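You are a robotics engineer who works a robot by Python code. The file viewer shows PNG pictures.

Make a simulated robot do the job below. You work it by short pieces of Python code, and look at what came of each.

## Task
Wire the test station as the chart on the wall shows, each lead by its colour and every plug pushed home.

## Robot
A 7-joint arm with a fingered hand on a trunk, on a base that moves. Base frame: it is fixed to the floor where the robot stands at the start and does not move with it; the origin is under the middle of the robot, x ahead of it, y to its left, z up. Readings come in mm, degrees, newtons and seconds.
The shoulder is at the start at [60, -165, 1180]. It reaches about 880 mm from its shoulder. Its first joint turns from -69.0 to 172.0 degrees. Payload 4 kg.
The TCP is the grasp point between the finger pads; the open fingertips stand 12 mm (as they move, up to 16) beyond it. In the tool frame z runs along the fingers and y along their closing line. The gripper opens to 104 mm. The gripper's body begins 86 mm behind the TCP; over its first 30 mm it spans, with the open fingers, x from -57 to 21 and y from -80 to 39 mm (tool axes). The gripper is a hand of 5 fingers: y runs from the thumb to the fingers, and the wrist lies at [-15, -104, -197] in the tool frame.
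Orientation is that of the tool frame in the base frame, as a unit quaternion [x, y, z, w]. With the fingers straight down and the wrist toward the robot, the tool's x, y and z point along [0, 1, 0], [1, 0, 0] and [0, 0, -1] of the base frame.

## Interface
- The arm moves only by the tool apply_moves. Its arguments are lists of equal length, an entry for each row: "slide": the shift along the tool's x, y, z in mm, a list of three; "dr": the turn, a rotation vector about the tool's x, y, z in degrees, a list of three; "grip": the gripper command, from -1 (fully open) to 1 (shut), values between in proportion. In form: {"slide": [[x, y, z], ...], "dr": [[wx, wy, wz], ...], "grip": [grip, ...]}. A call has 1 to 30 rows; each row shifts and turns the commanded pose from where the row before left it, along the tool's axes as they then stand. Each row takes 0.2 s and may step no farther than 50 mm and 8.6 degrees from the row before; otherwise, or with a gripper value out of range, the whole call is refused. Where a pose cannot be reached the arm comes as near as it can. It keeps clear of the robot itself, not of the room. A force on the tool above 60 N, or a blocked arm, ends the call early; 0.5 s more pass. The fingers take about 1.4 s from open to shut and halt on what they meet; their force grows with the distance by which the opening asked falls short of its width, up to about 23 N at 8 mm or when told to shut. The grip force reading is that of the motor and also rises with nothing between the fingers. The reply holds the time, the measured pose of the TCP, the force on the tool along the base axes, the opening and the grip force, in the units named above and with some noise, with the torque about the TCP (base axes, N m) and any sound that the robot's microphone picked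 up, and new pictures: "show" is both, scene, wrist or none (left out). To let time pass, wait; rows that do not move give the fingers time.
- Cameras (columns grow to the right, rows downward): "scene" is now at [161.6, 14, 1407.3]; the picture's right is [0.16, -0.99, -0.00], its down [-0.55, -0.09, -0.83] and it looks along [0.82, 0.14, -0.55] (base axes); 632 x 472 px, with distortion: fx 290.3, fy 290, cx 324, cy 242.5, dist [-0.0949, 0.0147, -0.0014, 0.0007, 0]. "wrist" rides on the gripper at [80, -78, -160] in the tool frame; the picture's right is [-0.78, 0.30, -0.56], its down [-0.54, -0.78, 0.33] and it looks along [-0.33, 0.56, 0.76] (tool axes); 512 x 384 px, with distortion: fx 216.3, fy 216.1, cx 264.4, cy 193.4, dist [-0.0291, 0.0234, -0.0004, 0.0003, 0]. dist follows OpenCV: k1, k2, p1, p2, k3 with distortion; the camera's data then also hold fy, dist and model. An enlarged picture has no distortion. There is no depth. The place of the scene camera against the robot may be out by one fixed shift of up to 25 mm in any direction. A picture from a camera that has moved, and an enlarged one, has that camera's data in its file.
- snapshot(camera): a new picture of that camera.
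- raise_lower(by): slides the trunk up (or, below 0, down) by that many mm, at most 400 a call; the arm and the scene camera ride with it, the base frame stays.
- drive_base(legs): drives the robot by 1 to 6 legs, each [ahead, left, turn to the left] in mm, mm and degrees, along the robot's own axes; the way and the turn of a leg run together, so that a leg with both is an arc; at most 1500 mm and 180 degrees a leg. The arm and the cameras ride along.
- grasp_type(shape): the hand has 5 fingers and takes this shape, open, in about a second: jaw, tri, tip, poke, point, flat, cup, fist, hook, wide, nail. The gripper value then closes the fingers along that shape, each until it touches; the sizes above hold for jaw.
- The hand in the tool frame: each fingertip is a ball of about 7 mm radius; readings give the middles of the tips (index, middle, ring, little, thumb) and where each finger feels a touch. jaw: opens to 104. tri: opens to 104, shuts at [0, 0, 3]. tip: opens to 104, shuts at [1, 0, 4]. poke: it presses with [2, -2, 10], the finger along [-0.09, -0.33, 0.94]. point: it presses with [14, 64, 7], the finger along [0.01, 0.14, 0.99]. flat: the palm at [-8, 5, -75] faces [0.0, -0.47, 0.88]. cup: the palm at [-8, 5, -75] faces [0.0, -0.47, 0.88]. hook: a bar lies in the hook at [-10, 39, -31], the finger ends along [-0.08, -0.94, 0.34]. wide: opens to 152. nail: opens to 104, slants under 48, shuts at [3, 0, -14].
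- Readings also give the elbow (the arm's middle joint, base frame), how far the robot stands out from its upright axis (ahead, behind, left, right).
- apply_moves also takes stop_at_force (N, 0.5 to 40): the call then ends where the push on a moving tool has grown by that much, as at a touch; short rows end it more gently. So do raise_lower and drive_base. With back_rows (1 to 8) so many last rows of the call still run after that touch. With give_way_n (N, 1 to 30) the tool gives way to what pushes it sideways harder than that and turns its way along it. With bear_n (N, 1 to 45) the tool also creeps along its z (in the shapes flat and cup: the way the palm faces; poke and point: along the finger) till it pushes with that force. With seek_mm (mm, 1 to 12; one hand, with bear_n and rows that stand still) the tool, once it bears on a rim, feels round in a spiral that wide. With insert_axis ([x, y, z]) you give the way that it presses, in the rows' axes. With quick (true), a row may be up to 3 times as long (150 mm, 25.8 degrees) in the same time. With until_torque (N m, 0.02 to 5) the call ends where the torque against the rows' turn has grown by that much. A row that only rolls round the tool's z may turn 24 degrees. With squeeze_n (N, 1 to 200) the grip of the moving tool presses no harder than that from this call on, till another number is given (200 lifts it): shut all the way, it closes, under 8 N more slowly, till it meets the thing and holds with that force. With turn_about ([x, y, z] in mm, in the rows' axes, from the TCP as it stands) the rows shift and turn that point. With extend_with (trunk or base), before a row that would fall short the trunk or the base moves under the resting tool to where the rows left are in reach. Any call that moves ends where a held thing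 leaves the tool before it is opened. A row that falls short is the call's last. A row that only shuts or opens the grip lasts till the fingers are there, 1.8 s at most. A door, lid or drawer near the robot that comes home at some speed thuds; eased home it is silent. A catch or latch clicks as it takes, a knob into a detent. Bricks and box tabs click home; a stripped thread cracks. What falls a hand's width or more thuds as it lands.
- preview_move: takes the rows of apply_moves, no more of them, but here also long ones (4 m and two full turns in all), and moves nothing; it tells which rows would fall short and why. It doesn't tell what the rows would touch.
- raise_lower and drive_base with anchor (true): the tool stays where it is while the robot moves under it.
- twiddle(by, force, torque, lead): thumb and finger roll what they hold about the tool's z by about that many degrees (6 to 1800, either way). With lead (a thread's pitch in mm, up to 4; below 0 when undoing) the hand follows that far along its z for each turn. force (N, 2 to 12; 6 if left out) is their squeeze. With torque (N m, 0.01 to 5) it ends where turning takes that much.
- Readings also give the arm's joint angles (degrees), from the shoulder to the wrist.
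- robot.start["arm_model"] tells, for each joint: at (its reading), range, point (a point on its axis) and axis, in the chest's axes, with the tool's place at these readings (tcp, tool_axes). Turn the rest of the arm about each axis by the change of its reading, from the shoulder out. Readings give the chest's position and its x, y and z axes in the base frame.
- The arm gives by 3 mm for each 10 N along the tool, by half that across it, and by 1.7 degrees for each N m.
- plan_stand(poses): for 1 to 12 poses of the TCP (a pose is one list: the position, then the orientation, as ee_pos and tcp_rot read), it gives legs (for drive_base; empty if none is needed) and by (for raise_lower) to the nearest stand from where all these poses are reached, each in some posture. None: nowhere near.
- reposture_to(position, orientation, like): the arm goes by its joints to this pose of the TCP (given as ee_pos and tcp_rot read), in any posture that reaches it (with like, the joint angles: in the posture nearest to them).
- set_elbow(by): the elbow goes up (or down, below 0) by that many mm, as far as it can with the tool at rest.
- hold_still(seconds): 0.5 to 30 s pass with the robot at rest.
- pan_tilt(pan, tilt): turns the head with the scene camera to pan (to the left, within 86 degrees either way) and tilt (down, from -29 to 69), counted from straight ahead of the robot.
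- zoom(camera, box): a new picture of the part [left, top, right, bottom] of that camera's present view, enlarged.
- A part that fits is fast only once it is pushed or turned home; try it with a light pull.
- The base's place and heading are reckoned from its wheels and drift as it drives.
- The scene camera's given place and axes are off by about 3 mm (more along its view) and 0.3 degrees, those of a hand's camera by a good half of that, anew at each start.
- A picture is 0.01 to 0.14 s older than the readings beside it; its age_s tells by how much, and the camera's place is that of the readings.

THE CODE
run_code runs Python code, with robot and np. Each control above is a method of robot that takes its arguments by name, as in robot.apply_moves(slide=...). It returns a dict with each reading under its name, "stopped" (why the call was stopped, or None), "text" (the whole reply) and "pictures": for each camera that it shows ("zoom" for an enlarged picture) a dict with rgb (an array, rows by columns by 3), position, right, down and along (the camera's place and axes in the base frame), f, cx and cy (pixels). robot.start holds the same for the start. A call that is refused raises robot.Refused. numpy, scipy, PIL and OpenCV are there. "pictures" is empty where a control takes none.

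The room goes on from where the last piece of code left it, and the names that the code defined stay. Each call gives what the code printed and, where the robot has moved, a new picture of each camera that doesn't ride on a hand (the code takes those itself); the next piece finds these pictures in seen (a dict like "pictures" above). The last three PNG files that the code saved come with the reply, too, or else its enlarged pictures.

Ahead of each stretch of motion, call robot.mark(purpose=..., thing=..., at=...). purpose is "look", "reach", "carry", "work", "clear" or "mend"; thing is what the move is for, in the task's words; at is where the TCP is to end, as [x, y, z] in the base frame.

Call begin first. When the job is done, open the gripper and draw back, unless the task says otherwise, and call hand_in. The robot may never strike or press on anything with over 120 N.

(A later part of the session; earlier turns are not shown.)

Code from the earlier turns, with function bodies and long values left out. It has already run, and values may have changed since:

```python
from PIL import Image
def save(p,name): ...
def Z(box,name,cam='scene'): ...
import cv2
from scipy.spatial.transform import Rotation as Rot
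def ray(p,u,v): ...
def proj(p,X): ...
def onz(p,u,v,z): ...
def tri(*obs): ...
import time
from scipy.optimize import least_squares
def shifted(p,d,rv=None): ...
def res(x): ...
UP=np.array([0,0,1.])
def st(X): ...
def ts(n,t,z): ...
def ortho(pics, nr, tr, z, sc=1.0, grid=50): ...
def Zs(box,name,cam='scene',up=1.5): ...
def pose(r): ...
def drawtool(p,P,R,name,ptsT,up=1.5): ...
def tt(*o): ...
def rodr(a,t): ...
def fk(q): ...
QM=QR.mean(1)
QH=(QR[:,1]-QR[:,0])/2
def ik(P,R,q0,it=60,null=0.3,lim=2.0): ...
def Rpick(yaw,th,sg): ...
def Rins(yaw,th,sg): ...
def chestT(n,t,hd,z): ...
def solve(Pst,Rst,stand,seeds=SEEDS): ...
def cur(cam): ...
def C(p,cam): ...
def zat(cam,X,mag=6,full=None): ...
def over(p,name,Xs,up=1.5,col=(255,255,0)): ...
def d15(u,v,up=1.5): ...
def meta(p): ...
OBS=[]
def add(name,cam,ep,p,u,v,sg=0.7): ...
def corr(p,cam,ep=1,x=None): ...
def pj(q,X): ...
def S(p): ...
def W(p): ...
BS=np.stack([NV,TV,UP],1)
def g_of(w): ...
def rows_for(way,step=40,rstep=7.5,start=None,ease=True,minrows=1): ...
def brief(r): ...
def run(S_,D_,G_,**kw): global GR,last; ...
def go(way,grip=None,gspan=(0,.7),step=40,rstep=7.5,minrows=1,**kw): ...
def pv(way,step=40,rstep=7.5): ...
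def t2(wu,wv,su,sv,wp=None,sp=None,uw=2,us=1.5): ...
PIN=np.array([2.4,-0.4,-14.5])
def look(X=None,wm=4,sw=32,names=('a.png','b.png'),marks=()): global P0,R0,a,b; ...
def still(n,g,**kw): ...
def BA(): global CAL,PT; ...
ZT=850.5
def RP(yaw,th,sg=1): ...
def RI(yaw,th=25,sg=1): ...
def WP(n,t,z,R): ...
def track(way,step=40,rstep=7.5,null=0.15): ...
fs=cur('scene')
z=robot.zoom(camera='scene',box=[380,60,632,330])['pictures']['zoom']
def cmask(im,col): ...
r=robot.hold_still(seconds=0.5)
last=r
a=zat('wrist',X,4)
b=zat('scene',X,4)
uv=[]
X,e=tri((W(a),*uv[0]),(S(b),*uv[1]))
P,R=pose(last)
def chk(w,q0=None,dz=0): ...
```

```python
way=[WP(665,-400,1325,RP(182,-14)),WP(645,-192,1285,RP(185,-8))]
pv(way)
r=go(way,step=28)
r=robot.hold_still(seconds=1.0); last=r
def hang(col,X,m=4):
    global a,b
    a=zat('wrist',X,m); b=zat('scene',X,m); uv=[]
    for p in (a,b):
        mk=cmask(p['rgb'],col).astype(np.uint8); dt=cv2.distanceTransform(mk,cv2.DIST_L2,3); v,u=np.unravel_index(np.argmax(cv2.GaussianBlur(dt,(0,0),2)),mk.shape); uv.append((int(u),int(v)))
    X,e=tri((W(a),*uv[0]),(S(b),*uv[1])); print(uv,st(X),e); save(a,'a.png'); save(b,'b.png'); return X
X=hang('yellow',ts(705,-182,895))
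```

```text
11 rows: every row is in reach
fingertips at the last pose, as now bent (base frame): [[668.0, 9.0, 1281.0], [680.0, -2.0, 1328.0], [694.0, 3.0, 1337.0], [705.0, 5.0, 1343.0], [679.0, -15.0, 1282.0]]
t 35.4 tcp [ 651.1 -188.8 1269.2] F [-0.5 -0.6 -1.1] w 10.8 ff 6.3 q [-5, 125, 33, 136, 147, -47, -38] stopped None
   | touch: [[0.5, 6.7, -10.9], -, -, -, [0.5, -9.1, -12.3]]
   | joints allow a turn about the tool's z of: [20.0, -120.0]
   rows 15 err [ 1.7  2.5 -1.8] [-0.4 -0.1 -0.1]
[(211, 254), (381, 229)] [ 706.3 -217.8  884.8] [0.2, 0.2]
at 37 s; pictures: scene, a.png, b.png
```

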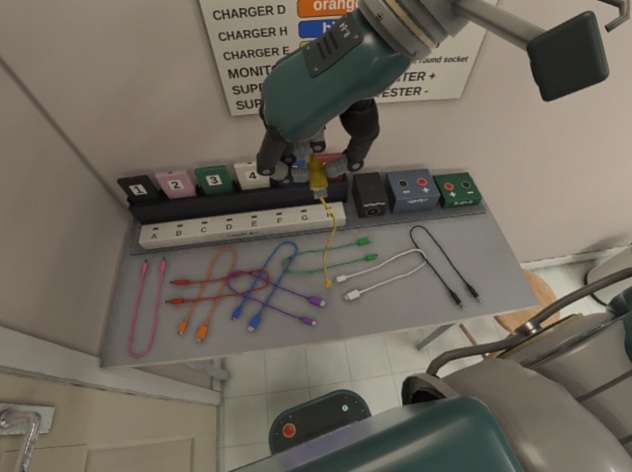

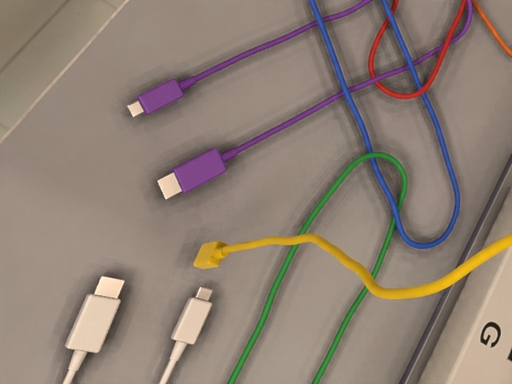

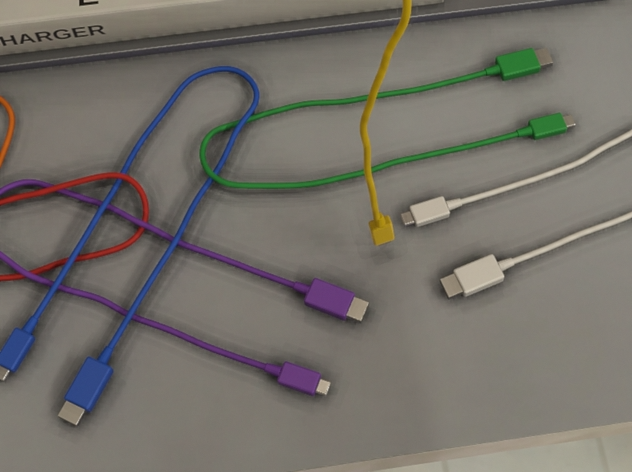

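```python
way=[WP(646,-160,1268,RP(184,-9)),WP(695,-150,1205,RP(182,-16)),WP(790,-105,1085,RP(180,-40)),WP(903,-60,950,RI(0))]
pv(way,step=30,rstep=6)
```

```text
16 rows: would fall short: row 12, 13, 14, 15, 16 (row 12: joint 1, 2 at its end (1 is at the shoulder); short by 29.0 mm and 4.0 degrees; another posture of the arm reaches the last pose; with extend_with the robot looks for a place from which the rows are in reach)
fingertips at the last pose, as now bent (base frame): [[882.0, 206.0, 949.0], [852.0, 181.0, 979.0], [852.0, 180.0, 996.0], [853.0, 179.0, 1009.0], [888.0, 179.0, 949.0]]
at 40 s; pictures: scene
```

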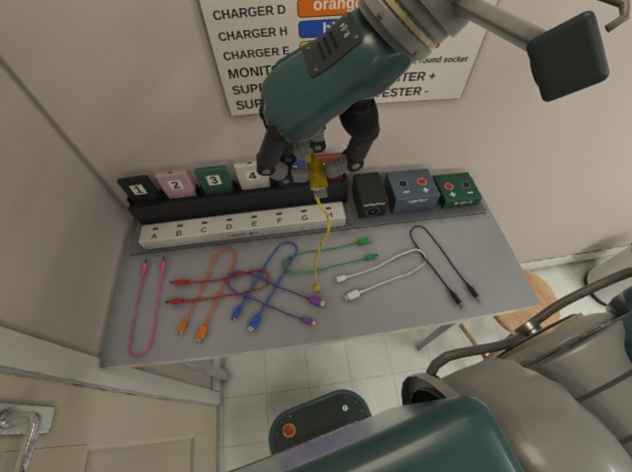

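```python
print(st(last['elbow']),last['joint angles'])
c=np.array(last['chest position']); Rc=np.array(last['chest axes']).T
def swivel(q,sgn,n=40,stepd=4):
    q=np.array(q,float); P,R,_,_=fk(q); prev=None; out=[]
    for i in range(n):
        p,Rr,ps,ax=fk(q); J=np.vstack([np.cross(ax,p-ps).T/300,ax.T]); nv=np.linalg.svd(J)[2][-1]
        if prev is None:
            dz=(fk(q+nv)[2][3]-ps[3])[2]; nv*=np.sign(dz)*sgn
        elif nv@prev<0: nv=-nv
        prev=nv; q=q+nv*stepd; q,e,er=ik(P,R,q,it=3,null=0,lim=-50); out.append((q.copy(),st(Rc@fk(q)[2][3]+c)))
    return out
for q,e in swivel(last['joint angles'],-1,60,5)[::4]: print(q.round(0),e.round(0))
```

```text
[ 503.1 -574.1 1503.2] [-4.7, 124.5, 32.7, 135.9, 146.9, -46.5, -38.0]
[ -7. 123.  35. 136. 145. -48. -36.] [ 509. -582. 1491.]
[-16. 117.  47. 136. 137. -52. -28.] [ 534. -593. 1459.]
[-28. 114.  60. 136. 132. -57. -22.] [ 554. -597. 1431.]
[-40. 112.  74. 136. 128. -61. -18.] [ 572. -598. 1407.]
[-53. 111.  88. 136. 125. -65. -15.] [ 588. -596. 1385.]
[-65. 111. 103. 136. 122. -69. -12.] [ 603. -592. 1363.]
[-78. 113. 117. 136. 119. -74.  -9.] [ 619. -585. 1340.]
[-90. 117. 131. 136. 117. -80.  -6.] [ 637. -573. 1313.]
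[-101.  122.  144.  136.  113.  -87.   -3.] [ 659. -551. 1280.]
[-109.  131.  155.  136.  110.  -97.    1.] [ 683. -516. 1242.]
[-115.  142.  165.  136.  107. -108.    5.] [ 704. -466. 1205.]
[-116.  145.  167.  136.  106. -112.    6.] [ 709. -447. 1194.]
[-116.  145.  167.  136.  106. -112.    6.] [ 709. -447. 1194.]
[-116.  145.  167.  136.  106. -112.    6.] [ 709. -447. 1194.]
[-116.  145.  167.  136.  106. -112.    6.] [ 709. -447. 1194.]
at 40 s; pictures: none, as the robot has not moved
```

```python
def qof(w,q0,null=0.0,it=60):
    c=np.array(last['chest position']); Rc=np.array(last['chest axes']).T
    return ik(Rc.T@(w[0]-c),Rc.T@w[1],q0,it=it,null=null)
def jpath(qa,qb,n=9):
    c=np.array(last['chest position']); Rc=np.array(last['chest axes']).T
    for t in np.linspace(0,1,n):
        p,R,ps,ax=fk(qa+(qb-qa)*t); R=Rc@R; print('  ',round(t,2),'pin',st(Rc@p+c+R@PIN).round(0),'z',(BS.T@R[:,2]*100).round(0),'wr',st(Rc@ps[5]+c).round(0),'el',st(Rc@ps[3]+c).round(0))
qn=np.array(last['joint angles'])
q1=qof(way[0],qn)[0]; q2=qof(way[1],q1)[0]; q3=qof(way[2],q2)[0]; print(q1,q2,q3)
for like in ([41,38,-72,104,-12,-36,-4],[10,20,-30,104,30,-50,-30]):
    qf=qof(way[3],like)[0]; print('qf',qf)
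    for nm,qa in (('from1',q1),('from2',q2)):
        print(nm); jpath(qa,qf)
```

```text
[ -9.1 130.7  34.5 137.1 146.1 -37.8 -35.8] [-16.9 139.6  25.6 138.3 132.5 -17.7 -34.6] [-61.6 138.6  43.4 133.   18.1 -37.3  43.6]
qf [ 40.1  36.9 -71.6 102.  -13.8 -34.9  -3.4]
from1
   0.0 pin [ 646. -160. 1268.] z [ 16.   1. -99.] wr [ 642. -265. 1451.] el [ 517. -550. 1525.]
   0.12 pin [ 737. -222. 1269.] z [ 33.   3. -94.] wr [ 680. -334. 1439.] el [ 501. -598. 1470.]
   0.25 pin [ 808. -290. 1244.] z [ 45.  -0. -89.] wr [ 711. -394. 1400.] el [ 495. -630. 1405.]
   0.38 pin [ 858. -341. 1191.] z [ 51.  -6. -86.] wr [ 737. -431. 1339.] el [ 498. -645. 1334.]
   0.5 pin [ 894. -358. 1121.] z [ 55. -13. -83.] wr [ 759. -435. 1264.] el [ 513. -640. 1264.]
   0.62 pin [ 917. -334. 1049.] z [ 59. -17. -79.] wr [ 774. -402. 1188.] el [ 537. -618. 1200.]
   0.75 pin [ 929. -270.  990.] z [ 67. -18. -72.] wr [ 780. -339. 1123.] el [ 568. -579. 1147.]
   0.88 pin [ 926. -175.  956.] z [ 79. -13. -60.] wr [ 771. -255. 1074.] el [ 603. -526. 1109.]
   1.0 pin [903. -60. 950.] z [ 91.  -0. -42.] wr [ 745. -164. 1043.] el [ 636. -462. 1088.]
from2
   0.0 pin [ 695. -150. 1205.] z [ 28.   1. -96.] wr [ 665. -255. 1385.] el [ 549. -506. 1548.]
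   0.12 pin [ 773. -220. 1219.] z [ 44.   1. -90.] wr [ 697. -327. 1384.] el [ 522. -569. 1501.]
   0.25 pin [ 828. -294. 1204.] z [ 54.  -4. -84.] wr [ 719. -392. 1355.] el [ 504. -615. 1438.]
   0.38 pin [ 864. -348. 1159.] z [ 59.  -9. -80.] wr [ 735. -434. 1302.] el [ 497. -641. 1363.]
   0.5 pin [ 888. -366. 1095.] z [ 61. -14. -78.] wr [ 749. -442. 1234.] el [ 505. -644. 1286.]
   0.62 pin [ 906. -341. 1028.] z [ 64. -17. -75.] wr [ 761. -413. 1164.] el [ 527. -626. 1214.]
   0.75 pin [ 917. -275.  974.] z [ 70. -16. -70.] wr [ 768. -349. 1105.] el [ 559. -587. 1154.]
   0.88 pin [ 918. -177.  946.] z [ 80. -11. -59.] wr [ 764. -262. 1064.] el [ 598. -531. 1111.]
   1.0 pin [903. -60. 950.] z [ 91.  -0. -42.] wr [ 745. -164. 1043.] el [ 636. -462. 1088.]
qf [ 17.7  23.4 -39.3 102.    5.2 -32.9 -48.7]
from1
   0.0 pin [ 646. -160. 1268.] z [ 16.   1. -99.] wr [ 642. -265. 1451.] el [ 517. -550. 1525.]
   0.12 pin [ 732. -209. 1276.] z [ 36.   9. -93.] wr [ 680. -331. 1440.] el [ 509. -601. 1461.]
   0.25 pin [ 803. -267. 1257.] z [ 52.  10. -85.] wr [ 712. -389. 1403.] el [ 504. -633. 1386.]
   0.38 pin [ 858. -315. 1211.] z [ 62.   5. -78.] wr [ 738. -429. 1342.] el [ 504. -645. 1306.]
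   0.5 pin [ 896. -337. 1144.] z [ 68.  -1. -73.] wr [ 758. -439. 1266.] el [ 508. -635. 1225.]
   0.62 pin [ 918. -321. 1068.] z [ 72.  -6. -69.] wr [ 771. -414. 1187.] el [ 516. -604. 1150.]
   0.75 pin [ 928. -266. 1001.] z [ 77.  -9. -64.] wr [ 776. -356. 1117.] el [ 527. -555. 1085.]
   0.88 pin [ 923. -176.  958.] z [ 83.  -7. -55.] wr [ 768. -269. 1067.] el [ 538. -490. 1035.]
   1.0 pin [903. -60. 950.] z [ 91.  -0. -42.] wr [ 745. -164. 1043.] el [ 548. -414. 1003.]
from2
   0.0 pin [ 695. -150. 1205.] z [ 28.   1. -96.] wr [ 665. -255. 1385.] el [ 549. -506. 1548.]
   0.12 pin [ 769. -204. 1223.] z [ 46.   7. -88.] wr [ 698. -320. 1384.] el [ 531. -572. 1492.]
   0.25 pin [ 826. -265. 1215.] z [ 60.   6. -80.] wr [ 721. -381. 1356.] el [ 516. -619. 1419.]
   0.38 pin [ 868. -316. 1178.] z [ 69.   1. -72.] wr [ 738. -424. 1305.] el [ 506. -643. 1335.]
   0.5 pin [ 895. -339. 1119.] z [ 74.  -4. -67.] wr [ 751. -438. 1237.] el [ 503. -641. 1248.]
   0.62 pin [ 912. -325. 1051.] z [ 77.  -7. -63.] wr [ 760. -416. 1165.] el [ 508. -614. 1165.]
   0.75 pin [ 920. -269.  990.] z [ 80.  -8. -59.] wr [ 765. -359. 1101.] el [ 519. -565. 1093.]
   0.88 pin [ 918. -177.  952.] z [ 85.  -6. -53.] wr [ 762. -272. 1058.] el [ 534. -496. 1037.]
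   1.0 pin [903. -60. 950.] z [ 91.  -0. -42.] wr [ 745. -164. 1043.] el [ 548. -414. 1003.]
at 40 s; pictures: none, as the robot has not moved
```

```python
w=WP(648,-165,1290,RP(184,-9))
for like in ([85,60,-50,135,118,-80,0],[60,62,-25,135,118,-95,0],[100,60,-65,135,118,-70,0]):
    qf=qof(w,like)[0]; print('qf',qf); jpath(qn,qf)
w2=WP(700,-150,1200,RP(182,-16))
for like in ([80,60,-55,138,90,-70,-5],):
    qf=qof(w2,like)[0]; print('qf',qf); jpath(qn,qf)
```

```text
qf [ 89.9  57.2 -48.6 134.6 112.2 -81.3  -1.1]
   0.0 pin [ 643. -188. 1283.] z [ 14.   1. -99.] wr [ 643. -291. 1467.] el [ 503. -578. 1500.]
   0.12 pin [ 655. -223. 1296.] z [ 15.   6. -99.] wr [ 641. -338. 1472.] el [ 475. -612. 1458.]
   0.25 pin [ 660. -247. 1301.] z [ 14.  12. -98.] wr [ 639. -373. 1468.] el [ 465. -636. 1408.]
   0.38 pin [ 663. -257. 1300.] z [ 12.  18. -98.] wr [ 641. -394. 1459.] el [ 472. -647. 1358.]
   0.5 pin [ 663. -253. 1296.] z [  9.  22. -97.] wr [ 647. -397. 1449.] el [ 497. -646. 1315.]
   0.62 pin [ 662. -238. 1293.] z [  7.  24. -97.] wr [ 655. -383. 1445.] el [ 535. -634. 1286.]
   0.75 pin [ 659. -215. 1291.] z [  6.  20. -98.] wr [ 660. -355. 1448.] el [ 580. -613. 1275.]
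   0.88 pin [ 654. -189. 1290.] z [  9.  13. -99.] wr [ 657. -316. 1459.] el [ 625. -583. 1284.]
   1.0 pin [ 648. -165. 1290.] z [ 16.   1. -99.] wr [ 644. -270. 1473.] el [ 664. -547. 1313.]
qf [ 75.3  46.1 -30.1 134.6 106.8 -95.4   3.9]
   0.0 pin [ 643. -188. 1283.] z [ 14.   1. -99.] wr [ 643. -291. 1467.] el [ 503. -578. 1500.]
   0.12 pin [ 652. -224. 1295.] z [ 14.   5. -99.] wr [ 641. -337. 1472.] el [ 481. -614. 1451.]
   0.25 pin [ 655. -248. 1297.] z [ 12.  10. -99.] wr [ 640. -372. 1467.] el [ 476. -638. 1395.]
   0.38 pin [ 656. -260. 1293.] z [ 10.  15. -98.] wr [ 642. -392. 1457.] el [ 487. -647. 1339.]
   0.5 pin [ 657. -258. 1287.] z [  7.  19. -98.] wr [ 649. -396. 1447.] el [ 516. -641. 1290.]
   0.62 pin [ 658. -244. 1283.] z [  5.  19. -98.] wr [ 657. -383. 1442.] el [ 556. -622. 1253.]
   0.75 pin [ 657. -222. 1281.] z [  5.  16. -99.] wr [ 662. -356. 1445.] el [ 604. -590. 1234.]
   0.88 pin [ 654. -195. 1284.] z [  8.  10. -99.] wr [ 659. -316. 1456.] el [ 654. -549. 1235.]
   1.0 pin [ 648. -165. 1290.] z [ 16.   1. -99.] wr [ 644. -270. 1473.] el [ 697. -499. 1256.]
qf [102.6  61.6 -63.5 134.6 115.8 -73.8  -4.5]
   0.0 pin [ 643. -188. 1283.] z [ 14.   1. -99.] wr [ 643. -291. 1467.] el [ 503. -578. 1500.]
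   0.12 pin [ 657. -224. 1298.] z [ 16.   6. -99.] wr [ 640. -340. 1473.] el [ 471. -612. 1460.]
   0.25 pin [ 664. -248. 1304.] z [ 15.  14. -98.] wr [ 638. -377. 1468.] el [ 457. -636. 1412.]
   0.38 pin [ 666. -256. 1304.] z [ 14.  21. -97.] wr [ 640. -398. 1458.] el [ 463. -648. 1363.]
   0.5 pin [ 666. -250. 1301.] z [ 11.  26. -96.] wr [ 647. -400. 1448.] el [ 487. -648. 1323.]
   0.62 pin [ 664. -233. 1299.] z [  8.  28. -96.] wr [ 655. -384. 1445.] el [ 525. -638. 1298.]
   0.75 pin [ 659. -209. 1296.] z [  7.  24. -97.] wr [ 660. -355. 1449.] el [ 568. -620. 1294.]
   0.88 pin [ 653. -185. 1294.] z [  9.  15. -99.] wr [ 657. -314. 1460.] el [ 610. -594. 1311.]
   1.0 pin [ 648. -165. 1290.] z [ 16.   1. -99.] wr [ 644. -270. 1473.] el [ 641. -565. 1348.]
qf [ 77.8  59.6 -57.7 137.7  89.9 -71.2  -6.9]
   0.0 pin [ 643. -188. 1283.] z [ 14.   1. -99.] wr [ 643. -291. 1467.] el [ 503. -578. 1500.]
   0.12 pin [ 663. -226. 1283.] z [ 17.   3. -99.] wr [ 646. -337. 1462.] el [ 479. -611. 1459.]
   0.25 pin [ 677. -253. 1275.] z [ 17.   7. -98.] wr [ 649. -370. 1447.] el [ 469. -634. 1411.]
   0.38 pin [ 686. -264. 1260.] z [ 17.  11. -98.] wr [ 654. -388. 1428.] el [ 475. -646. 1362.]
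   0.5 pin [ 693. -259. 1244.] z [ 16.  14. -98.] wr [ 662. -388. 1407.] el [ 495. -647. 1318.]
   0.62 pin [ 698. -241. 1228.] z [ 15.  15. -98.] wr [ 672. -372. 1391.] el [ 527. -637. 1284.]
   0.75 pin [ 701. -213. 1216.] z [ 16.  13. -98.] wr [ 678. -341. 1382.] el [ 568. -618. 1263.]
   0.88 pin [ 701. -181. 1207.] z [ 20.   8. -98.] wr [ 678. -301. 1379.] el [ 612. -590. 1259.]
   1.0 pin [ 700. -150. 1200.] z [ 28.   1. -96.] wr [ 670. -255. 1380.] el [ 653. -556. 1272.]
at 40 s; pictures: none, as the robot has not moved
```

```python
def repo(w,like):
    global last
    q=qof(w,like)[0]
    r=robot.reposture_to(position=w[0].tolist(),orientation=Rot.from_matrix(w[1]).as_quat().tolist(),like=q.tolist()); last=r; brief(r); return r
w=WP(648,-175,1288,RP(184,-9))
r=repo(w,[82,52,-40,135,110,-86,0])
time.sleep(2)
X=hang('yellow',ts(705,-182,895))
way=[WP(650,-170,1266,RP(184,-9)),WP(695,-155,1205,RP(182,-16)),WP(790,-105,1085,RP(180,-40)),WP(903,-60,950,RI(0))]
pv(way,step=30,rstep=6)
```

```text
Traceback (most recent call last):
  File "code42", line 7, in <module>
    r=repo(w,[82,52,-40,135,110,-86,0])
  File "code42", line 5, in repo
    r=robot.reposture_to(position=w[0].tolist(),orientation=Rot.from_matrix(w[1]).as_quat().tolist(),like=q.tolist()); last=r; brief(r); return r
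Refused: it found no way there; nothing moved
at 40 s; pictures: scene
```

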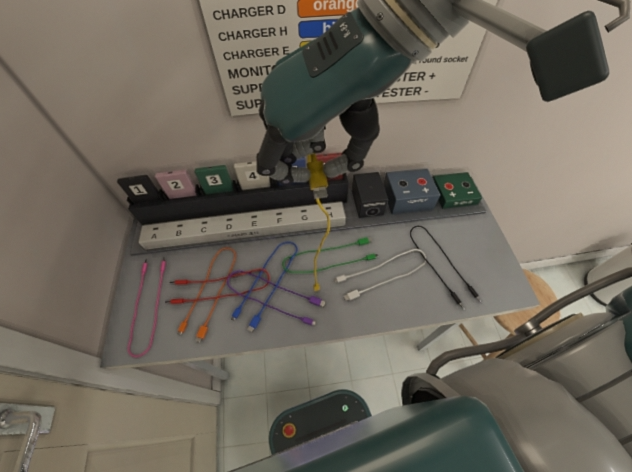

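```python
done=False
for w,like in [(WP(648,-175,1288,RP(184,-9)),[102,61,-63,134,116,-74,-4]),(WP(648,-175,1288,RP(184,0)),[85,58,-50,130,120,-84,0]),(WP(650,-185,1295,RP(184,8)),[85,58,-50,126,125,-84,0]),(WP(670,-185,1295,RP(184,8)),[85,58,-55,122,125,-84,0])]:
    try:
        r=repo(w,like); done=True; break
    except robot.Refused as ex: print('refused',ex, qof(w,like)[0])
```

```text
refused it found no way there; nothing moved [101.5  63.7 -62.3 135.1 116.7 -74.2  -6.2]
refused it found no way there; nothing moved [ 86.6  58.  -47.9 130.5 118.3 -83.1  -2.4]
refused it found no way there; nothing moved [ 86.   58.6 -48.6 125.8 124.6 -85.3  -3.3]
refused it found no way there; nothing moved [ 87.4  58.4 -51.7 122.3 124.2 -85.4  -6.8]
at 40 s; pictures: scene
```

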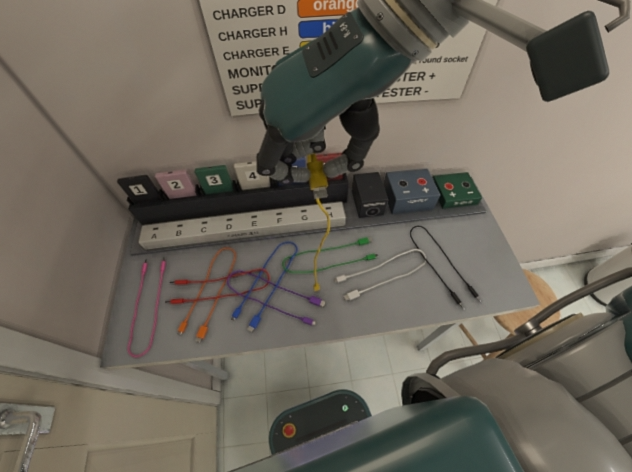

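```python
r=robot.hold_still(seconds=0.5); last=r
X=hang('yellow',ts(705,-182,895)); P,R=pose(last); print(st(P+R@PIN))
```

```text
[(240, 193), (330, 245)] [ 697.1 -187.3  895.1] [0.7, 0.7]
[ 646.6 -189.3 1282.7]
at 40 s; pictures: scene, a.png, b.png
```

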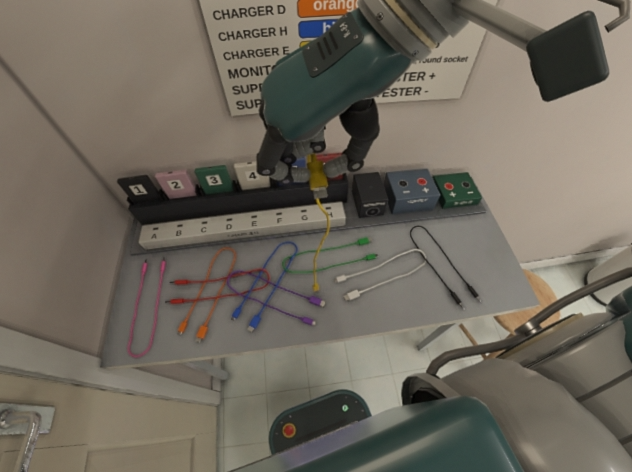

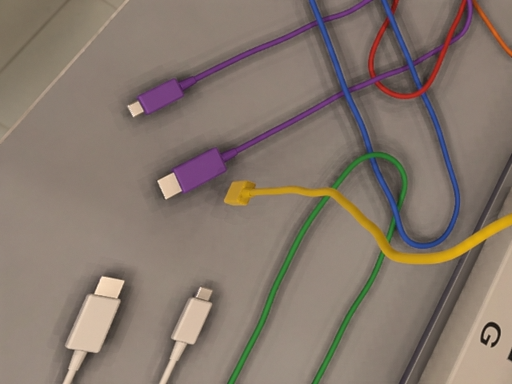

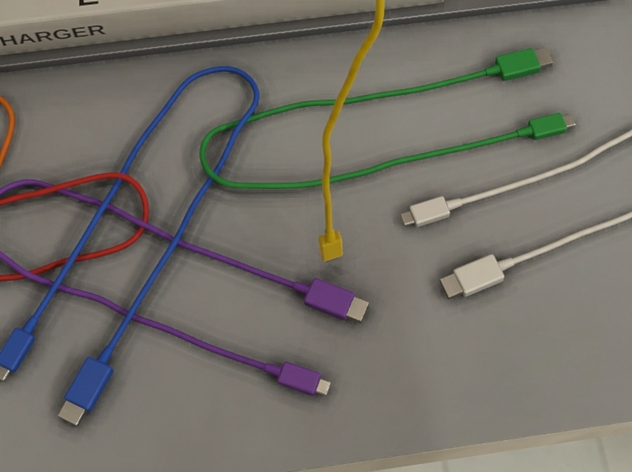

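```python
way=[WP(657,-186,1258,RP(184,-9)),WP(700,-183,1200,RP(182,-14)),WP(730,-183,1160,RP(181,-20))]
pv(way,step=18)
r=go(way,step=18)
z=zat('scene',ts(760,-180,880),3); save(z,'a.png')
qn=np.array(last['joint angles']); w=WP(760,-150,1120,RP(180,-30)); qf=qof(w,[66,58,-70,138,50,-58,-7])[0]; print(qf); jpath(qn,qf)
```

```text
9 rows: every row is in reach
fingertips at the last pose, as now bent (base frame): [[749.0, 39.0, 1159.0], [749.0, 24.0, 1205.0], [761.0, 26.0, 1217.0], [771.0, 27.0, 1226.0], [756.0, 13.0, 1160.0]]
t 42.5 tcp [ 737.5 -183.6 1145.7] F [-0.2 -0.1 -0.3] w 11.4 ff 6.5 q [-20, 139, 15, 138, 118, -8, -34] stopped None
   | touch: [[1.0, 6.7, -11.3], -, -, -, [1.9, -9.3, -11.7]]
   | joints allow a turn about the tool's z of: [0.0, -120.0]
   rows 9 err [ 0.3 -1.1 -1.5] [-0.1  0.1 -0. ]
[ 68.   62.6 -69.  137.5  60.4 -57.9 -10.1]
   0.0 pin [ 728. -182. 1160.] z [ 34.   0. -94.] wr [ 683. -286. 1338.] el [ 566. -506. 1539.]
   0.12 pin [ 748. -238. 1173.] z [ 38.  -3. -92.] wr [ 683. -337. 1348.] el [ 522. -559. 1513.]
   0.25 pin [ 756. -278. 1173.] z [ 39.  -4. -92.] wr [ 678. -375. 1344.] el [ 490. -601. 1470.]
   0.38 pin [ 758. -296. 1162.] z [ 38.  -3. -92.] wr [ 675. -396. 1329.] el [ 475. -630. 1417.]
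   0.5 pin [ 758. -293. 1145.] z [ 37.   0. -93.] wr [ 676. -398. 1309.] el [ 478. -645. 1359.]
   0.62 pin [ 759. -271. 1130.] z [ 37.   3. -93.] wr [ 682. -381. 1292.] el [ 500. -645. 1307.]
   0.75 pin [ 761. -235. 1119.] z [ 38.   4. -92.] wr [ 687. -348. 1282.] el [ 538. -631. 1267.]
   0.88 pin [ 761. -192. 1116.] z [ 42.   3. -91.] wr [ 689. -304. 1281.] el [ 585. -605. 1245.]
   1.0 pin [ 760. -150. 1120.] z [ 50.   0. -87.] wr [ 684. -254. 1287.] el [ 635. -568. 1244.]
at 43 s; pictures: scene, a.png
```

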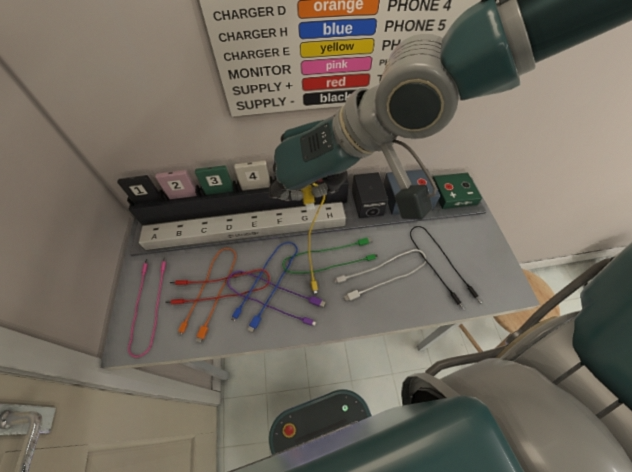

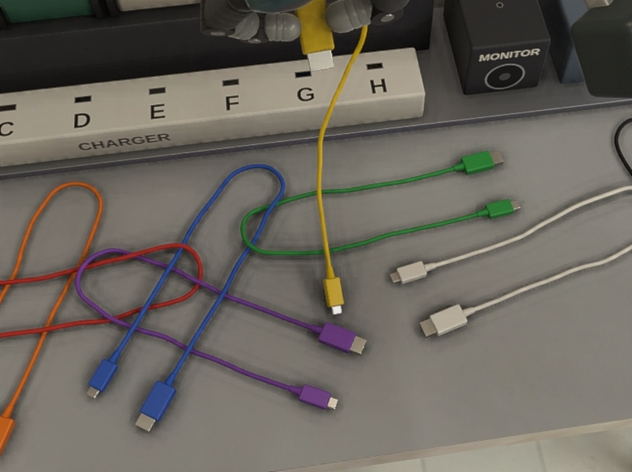

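```python
for w,like in [(WP(780,-130,1095,RP(180,-36)),[62,55,-72,132,45,-54,-7]),(WP(760,-150,1120,RP(180,-30)),[66,58,-70,138,50,-58,-7]),(WP(780,-130,1095,RP(180,-36)),[30,45,-45,132,60,-70,-20])]:
    try:
        r=repo(w,like); break
    except robot.Refused as ex: print('refused',ex, qof(w,like)[0])
pv([WP(850,-90,1010,RP(180,-52)),WP(903,-60,950,RI(0))],step=30,rstep=6)
```

```text
t 46.5 tcp [ 790.4 -130.2 1085.5] F [ 0.7 -0.7  0.4] w 11.1 ff 6.5 q [63, 57, -70, 136, 46, -58, -8] stopped None
   | touch: [[1.7, 6.6, -10.8], -, -, -, [1.4, -9.0, -12.0]]
7 rows: every row is in reach
fingertips at the last pose, as now bent (base frame): [[881.0, 208.0, 949.0], [851.0, 184.0, 979.0], [851.0, 183.0, 996.0], [852.0, 181.0, 1009.0], [887.0, 183.0, 950.0]]
at 47 s; pictures: scene
```

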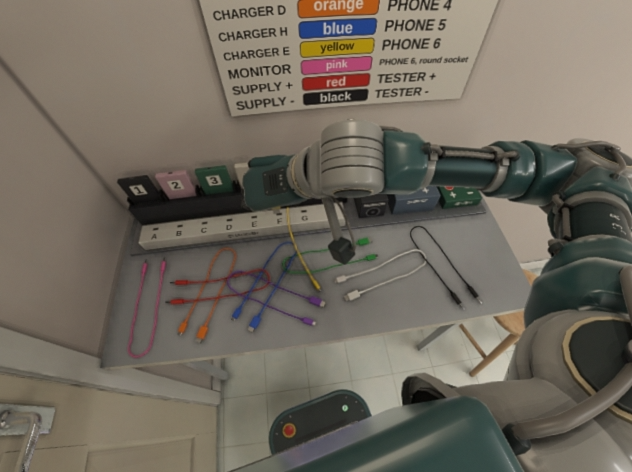

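```python
v1=zat('wrist',PT['E'],5); over(W(v1),'a.png',PT.values(),2)
way=[WP(850,-90,1010,RP(180,-52)),WP(903,-60,950,RI(0))]
r=go(way,step=30,rstep=6); time.sleep(.5)
r=robot.hold_still(seconds=.5); last=r; print(r['fingertips'])
P0,R0=pose(last); v2=zat('wrist',PT['E']+UP*28,3.2); over(W(v2),'b.png',PT.values(),2); save(cur('wrist'),'c.png')
```

```text
t 48.9 tcp [915.7 -57.8 945.5] F [-1.   1.3  0.8] w 11.1 ff 6.5 q [40, 37, -72, 103, -15, -36, -3] stopped None
   | touch: [[1.0, 7.3, -10.0], -, -, -, [2.3, -8.5, -12.6]]
   | joints allow a turn about the tool's z of: [120.0, -220.0]
   rows 7 err [-1.4  1.8 -0.5] [0.4 0.  0. ]
[[2.9, 12.4, -14.0], [-8.9, -3.0, -58.3], [-25.0, -4.5, -65.4], [-37.3, -5.9, -71.1], [2.0, -14.2, -15.4]]
at 49 s; pictures: scene, a.png, b.png, c.png
```

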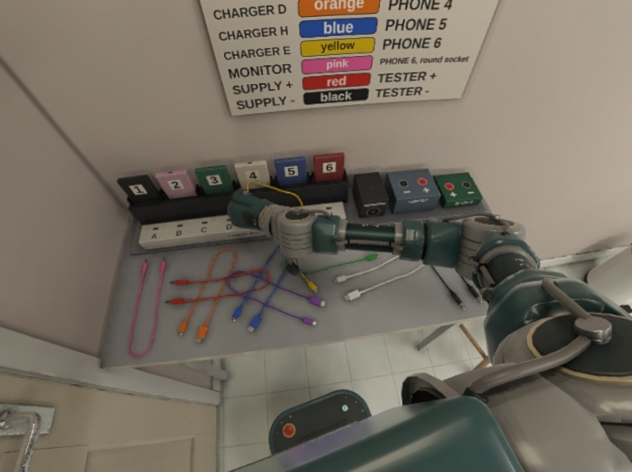

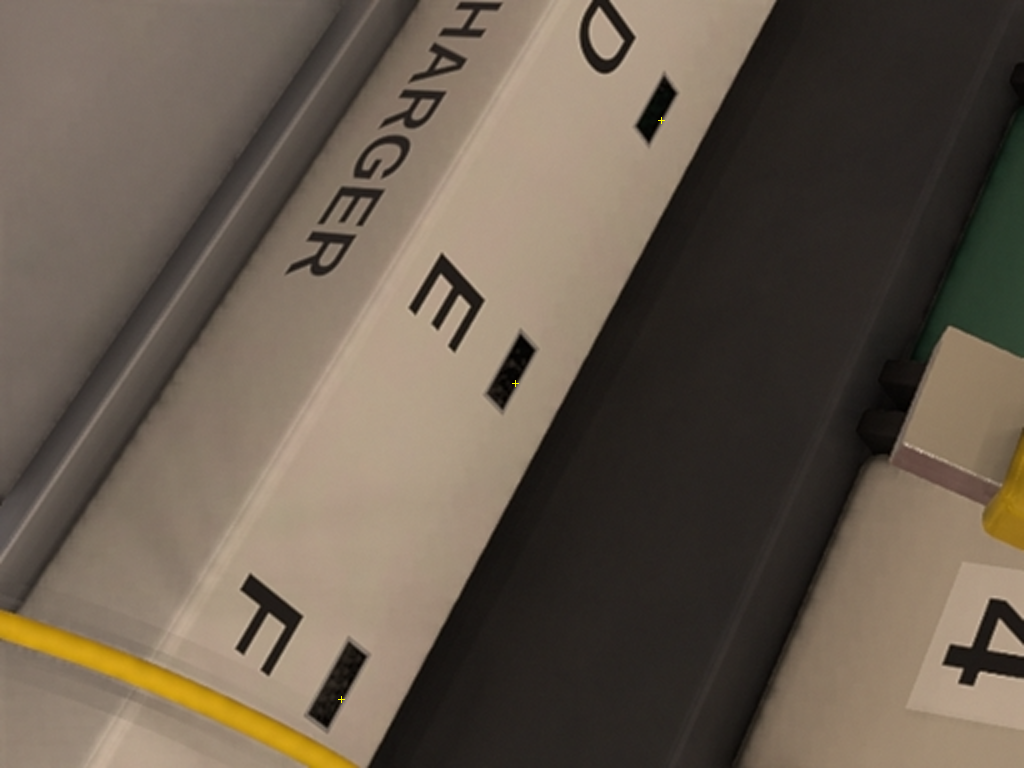

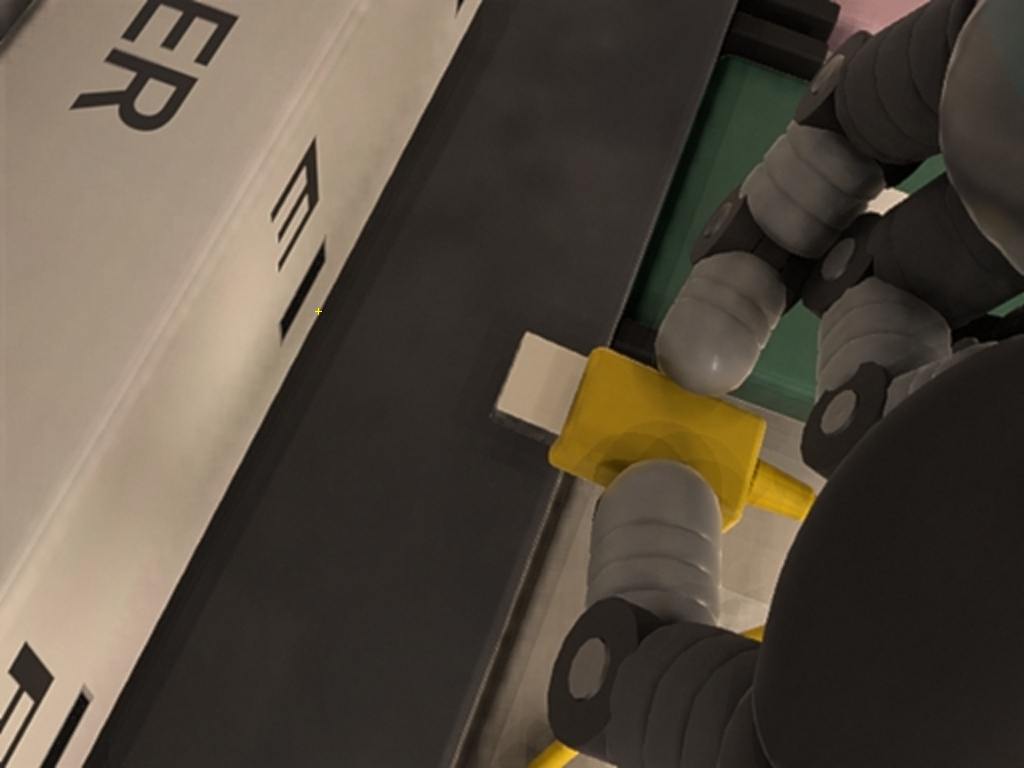

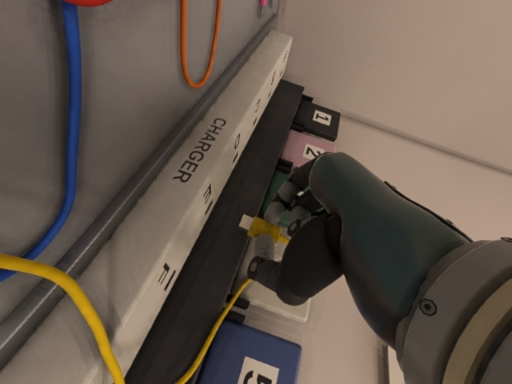

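```python
def darkc(p,u,v,rad=25,show=False):
    """centroid of the dark socket opening near (u,v)"""
    g=cv2.cvtColor(np.asarray(p['rgb']).astype(np.uint8),cv2.COLOR_RGB2GRAY).astype(float)
    u0,v0=int(round(u)),int(round(v)); x0,y0=max(u0-rad,0),max(v0-rad,0); sub=g[y0:v0+rad+1,x0:u0+rad+1]
    lo=g[v0-1:v0+2,u0-1:u0+2].min(); th=lo+0.45*(np.percentile(sub,90)-lo)
    n,lab=cv2.connectedComponents((sub<th).astype(np.uint8),connectivity=8)
    l=lab[v0-y0,u0-x0]; ys,xs=np.nonzero(lab==l); return xs.mean()+x0,ys.mean()+y0,len(xs)
for k,u,v in [('D',656,109),('E',511,372),('F',338,685)]:
    c=darkc(v1,*d15(u,v,2),30); print(k,d15(u,v,2),c); add(k,'wrist',1,v1,c[0],c[1],1.0)
add('E','wrist',1,v2,*d15(302.5,290,2),1.0)
v3=zat('wrist',PT['F'],6); v4=zat('wrist',(PT['D']+PT['C'])/2,6)
over(W(v3),'a.png',PT.values(),1.5); _=over(W(v4),'b.png',PT.values(),1.5)
```

```text
D (327.75, 54.25) (np.float64(327.7013422818792), np.float64(54.34563758389262), 298)
E (255.25, 185.75) (np.float64(255.25459317585302), np.float64(185.25984251968504), 381)
F (168.75, 342.25) (np.float64(168.3491124260355), np.float64(342.14201183431953), 507)
at 49 s; pictures: a.png, b.png
```

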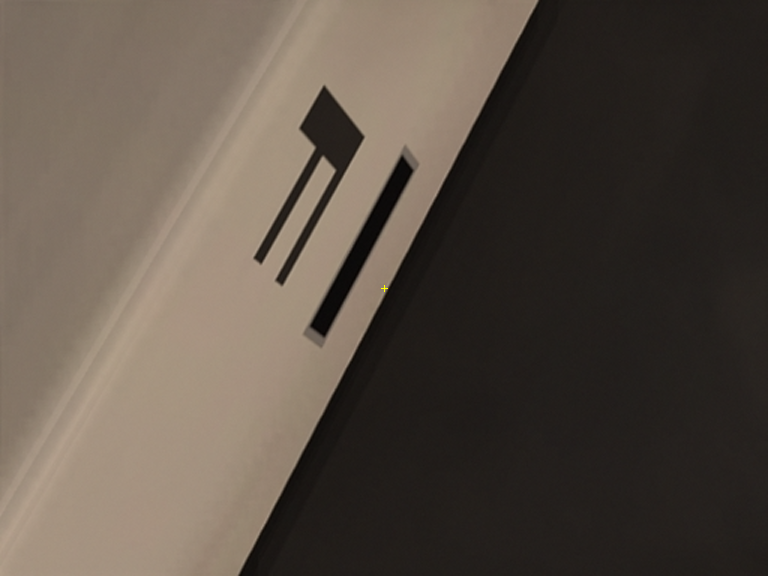

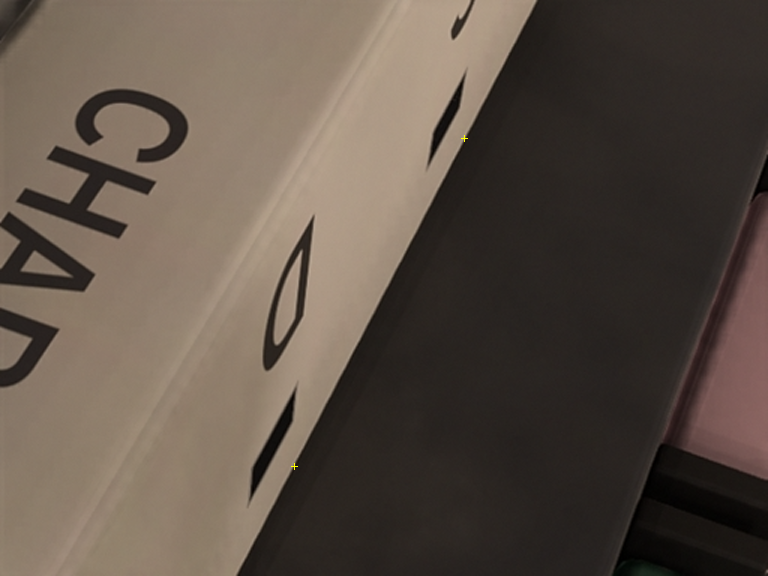

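```python
add('F','wrist',1,v3,*d15(361.5,246.5),1.5); add('D','wrist',1,v4,*d15(273,444),1.5); add('C','wrist',1,v4,*d15(446.5,119),1.5)
f=BA()
for k in PT: print(k,st(PT[k]),end='; ')
print()
for o in OBS[-7:]: print(o[0],pj(corr(o[3],o[1],o[2]),PT[o[0]])-o[4:6])
from scipy.spatial import ConvexHull
from scipy.ndimage import map_coordinates
DIM={'A':dict(L=26,W=16.5,H=8,l=9,w=12,h=4.5),'C':dict(L=22,W=12.5,H=6.5,l=6.5,w=7.5,h=2.2),'B':dict(L=28,W=11,H=11,l=15,w=4,h=4),'J':dict(L=24,W=9.5,H=9.5,l=12,w=3.5,h=3.5)}
SPH=np.array([[np.cos(a)*np.cos(b),np.sin(a)*np.cos(b),np.sin(b)] for a in np.linspace(0,np.pi/2,4) for b in np.linspace(0,np.pi/2,4)])
def rbox(x0,x1,W_,H_,r):
    out=[]
    for sx,x in((-1,x0+r),(1,x1-r)):
        for sy in(-1,1):
            for sz in(-1,1): out.append(np.array([x,sy*(W_/2-r),sz*(H_/2-r)])+r*SPH*[sx,sy,sz])
    return np.vstack(out)
def cyl(*xr):
    t=np.linspace(0,2*np.pi,32,endpoint=False); return np.vstack([np.stack([np.full(32,x),r*np.cos(t),r*np.sin(t)],1) for x,r in xr])
def parts(kind,d=None):
    d=d or DIM[kind]
    if kind in'AC': return [rbox(-d['L'],0,d['W'],d['H'],1.2),rbox(0,d['l'],d['w'],d['h'],.3),cyl((-d['L'],3.0),(-d['L']-8,2.2))]
    return [cyl((-d['L'],d['W']/2),(0,d['W']/2)),cyl((0,d['w']/2),(d['l']-1.2,d['w']/2),(d['l'],d['w']/4)),cyl((-d['L'],3.2),(-d['L']-8,2.2))]
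def pjn(q,X):
    Y=X-q['position']; z=Y@q['along']; return np.stack([Y@q['right']/z*q['f']+q['cx'],Y@q['down']/z*q['f']+q['cy']],1)
def occl(r):
    P,R=pose(r); ft=np.array(r['fingertips']); i,t=ft[0],ft[4]; o=[]
    for k in np.linspace(0,1,5):
        o.append((P+R@(i+k*np.array([0,18,-5.])),8.0)); o.append((P+R@(t+[0,1.5,0]+k*np.array([0,-24,-7.])),9.3))
        o.append((P+R@(t+np.array([0,-24,-7.])+k*np.array([0,0,-35.])),12+4*k))
    o.append((P+R@np.array([-8,-1,-35.]),12.0))
    return o
def samples(q,prt,X,R,occ,use):
    hs=[]; 
    for V in prt:
        uv=pjn(q,V@R.T+X); h=ConvexHull(uv).vertices; hs.append((V[h],uv[h]))
    M=[];N=[];U=[];ID=[]; H_,W_=q['rgb'].shape[:2]; ppm=q['f']/((X-q['position'])@q['along'])
    for j in use:
        V,uv=hs[j]; e=np.roll(uv,-1,0)-uv; L=np.linalg.norm(e,axis=1); cum=np.r_[0,np.cumsum(L)]
        for s_ in np.arange(0,cum[-1],max(2.0,ppm*.7)):
            i=min(np.searchsorted(cum,s_,'right')-1,len(L)-1); t=(s_-cum[i])/max(L[i],1e-9); p=uv[i]+t*e[i]
            if not(6<p[0]<W_-6 and 6<p[1]<H_-6): continue
            if any(k!=j and cv2.pointPolygonTest(hs[k][1].astype(np.float32),(float(p[0]),float(p[1])),True)>-ppm*.5 for k in range(len(hs))): continue
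            if any(np.linalg.norm(pjn(q,c[None])[0]-p)<r*q['f']/((c-q['position'])@q['along']) for c,r in occ): continue
            M.append(V[i]+t*(V[(i+1)%len(V)]-V[i])); N.append(np.array([e[i,1],-e[i,0]])/L[i]); U.append(p); ID.append(j)
    return np.array(M),np.array(N),np.array(U),np.array(ID),ppm
def labimg(q):
    l=cv2.cvtColor(np.asarray(q['rgb']).astype(np.float32)/255,cv2.COLOR_RGB2Lab); return cv2.GaussianBlur(l,(0,0),0.9)*np.array([1,1.5,1.5],np.float32)
def fitplug(kind,X,R,views,occ=(),sig=(3,3,3,8,8,8),rng_=(2.5,1.5,1.0,.6,.5),use=(0,1,2),prior=None,d=None):
    """X,R: start pose (base). sig: prior sd along plug axes (mm) and about them (deg)"""
    prt=parts(kind,d); X0,R0_=X.copy(),R.copy(); x=np.zeros(6); labs=[labimg(q) for q in views]; sig=np.array(sig,float)
    ps=lambda x:(X0+R0_@x[:3],R0_@Rot.from_rotvec(np.radians(x[3:])).as_matrix())
    for rg in rng_:
        X,R=ps(x); data=[]
        for q,lab in zip(views,labs):
            M,N,U,ID,ppm=samples(q,prt,X,R,occ,use)
            if len(M)==0: continue
            k=max(rg*ppm,2); t=np.arange(-k-1,k+1.01,.25); pp=U[:,None,:]+t[None,:,None]*N[:,None,:]
            pr=np.stack([map_coordinates(lab[...,c],[pp[...,1],pp[...,0]],order=1,mode='nearest') for c in range(3)],-1)
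            g=np.linalg.norm(pr[:,4:]-pr[:,:-4],axis=2); tt_=t[2:-2]; i=np.argmax(g*np.exp(-.5*(tt_/k/1.2)**2),1); gm=g[np.arange(len(i)),i]
            data.append((q,M,N,U+tt_[i][:,None]*N,np.clip(gm/6,0,1)*(gm>1.5)*np.where(ID==2,.4,1)))
        def res(x):
            X,R=ps(x); o=[x/sig]
            for q,M,N,E,w in data: o.append(w*np.sum((pjn(q,M@R.T+X)-E)*N,1)/1.2)
            if prior: o.append(prior(X,R))
            return np.concatenate(o)
        def loss(z):
            rho=np.stack([np.log1p(z),1/(1+z),-1/(1+z)**2]); rho[:,:6]=np.stack([z[:6],np.ones(6),np.zeros(6)])
            if prior: n=len(prior(X,R)); rho[:,-n:]=np.stack([z[-n:],np.ones(n),np.zeros(n)])
            return rho
        f=least_squares(res,x,loss=loss,f_scale=1.0,x_scale=sig); x=f.x
    rr=f.fun[6:]; print('fit d',np.round(x,1),'n',len(rr),'med %.2f px'%(1.2*np.median(np.abs(rr))))
    return ps(x)
def drawplug(q,kind,X,R,name=None,up=2,marks=(),crop=None,d=None):
    im=over(q,None,marks,up)
    for V in parts(kind,d):
        uv=(pjn(q,V@R.T+X)+.5)*up-.5; h=ConvexHull(uv).vertices; cv2.polylines(im,[np.round(uv[h]*16).astype(np.int32)],True,(0,255,255),1,cv2.LINE_AA,4)
    if crop:
        c=(pjn(q,(X-R[:,0]*8)[None])[0]*up).astype(int); x0=int(np.clip(c[0]-crop[0]//2,0,im.shape[1]-crop[0])); y0=int(np.clip(c[1]-crop[1]//2,0,im.shape[0]-crop[1])); im=im[y0:y0+crop[1],x0:x0+crop[0]]
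    if name: Image.fromarray(im).save(name)
    return im
def nominal(th,sg=1):
    t=np.radians(th); ax=np.array([sg*np.cos(t),0,np.sin(t)]); y=np.array([0,1.,0])*sg; return np.stack([ax,y,np.cross(ax,y)],1)
P0,R0=pose(last); v5=zat('wrist',P0+R0@(PIN+[8,0,6]),6)
Rt=nominal(25); Xt=np.array([2.4,-.8,-14.5])+Rt[:,0]*14+Rt[:,2]*3.7
print(Rt)
X,R=fitplug('A',P0+R0@Xt,R0@Rt,[W(v5)],occl(last)); drawplug(W(v5),'A',X,R,'a.png')
print('tool',R0.T@(X-P0),'st',st(X),'tip',st(X+R[:,0]*9)); print(np.round((BS.T@R).T*57.3,1))
```

```text
cal [-7.25, 0.45, -11.57, -1.76, -0.79, -1.89, 0.1, 0.1, 0.14, -1.17, 3.66, -0.46, 0.42, -0.0, 0.0, 5.16, -0.87, -0.45]
rms 0.4610038369896376 max 2.33243504048194 pt sd [0.6 0.7 0.5] last [-0.6 -0.1 -2.1 -2.3  1.1 -0.2  0.  -0. ]
A [907.3 193.6 895.4]; B [907.1 130.8 895.4]; C [907.5  68.2 895.1]; D [907.4   5.2 895.3]; E [907.5 -57.6 895.2]; F [ 907.5 -120.6  895.3]; G [ 907.5 -183.6  895.5]; H [ 907.6 -246.4  895.4]; M [ 934.7 -360.3  926.1]; P1 [ 969.2  204.  1015.9]; P2 [ 968.9  112.  1016.1]; P3 [ 969.3   20.1 1015.8]; P4 [ 969.7  -71.6 1015.7]; P5 [ 969.5 -163.6 1015.8]; P6 [ 969.5 -247.5 1015.9]; P6r [ 969.9 -277.5 1015.8]; S+ [ 942.2 -501.2  920.6]; S- [ 941.9 -449.1  921.1]; T+ [ 942.  -588.9  890.9]; T- [ 941.7 -640.6  891.1]; bkt [ 619.  -557.4  856.8]; h1 [ 616.8 -624.2  905.2]; h2 [ 615.9 -635.8  905.4]; yat [ 617.4 -628.8  856.7]; yct [ 624.2 -581.2  854.4]; yct2 [ 624.4 -575.8  853.7]; 
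D [-0.   0.5]
E [-0.1  0.3]
F [0.  0.1]
E [ 0.3 -0.1]
F [-0.1  0.4]
D [ 0.6 -0.3]
C [0.4 0. ]
[[ 0.9  0.  -0.4]
 [ 0.   1.   0. ]
 [ 0.4  0.   0.9]]
fit d [ 1.  -1.1  0.3 24.7  7.2 -0.4] n 89 med 0.29 px
tool [14.3 -1.9 -4.5] st [905.6 -59.6 934.4] tip [904.5 -59.4 925.5]
[[ -7.    1.4 -56.9]
 [ 24.   52.   -1.7]
 [ 51.6 -24.   -7. ]]
at 49 s; pictures: a.png
```

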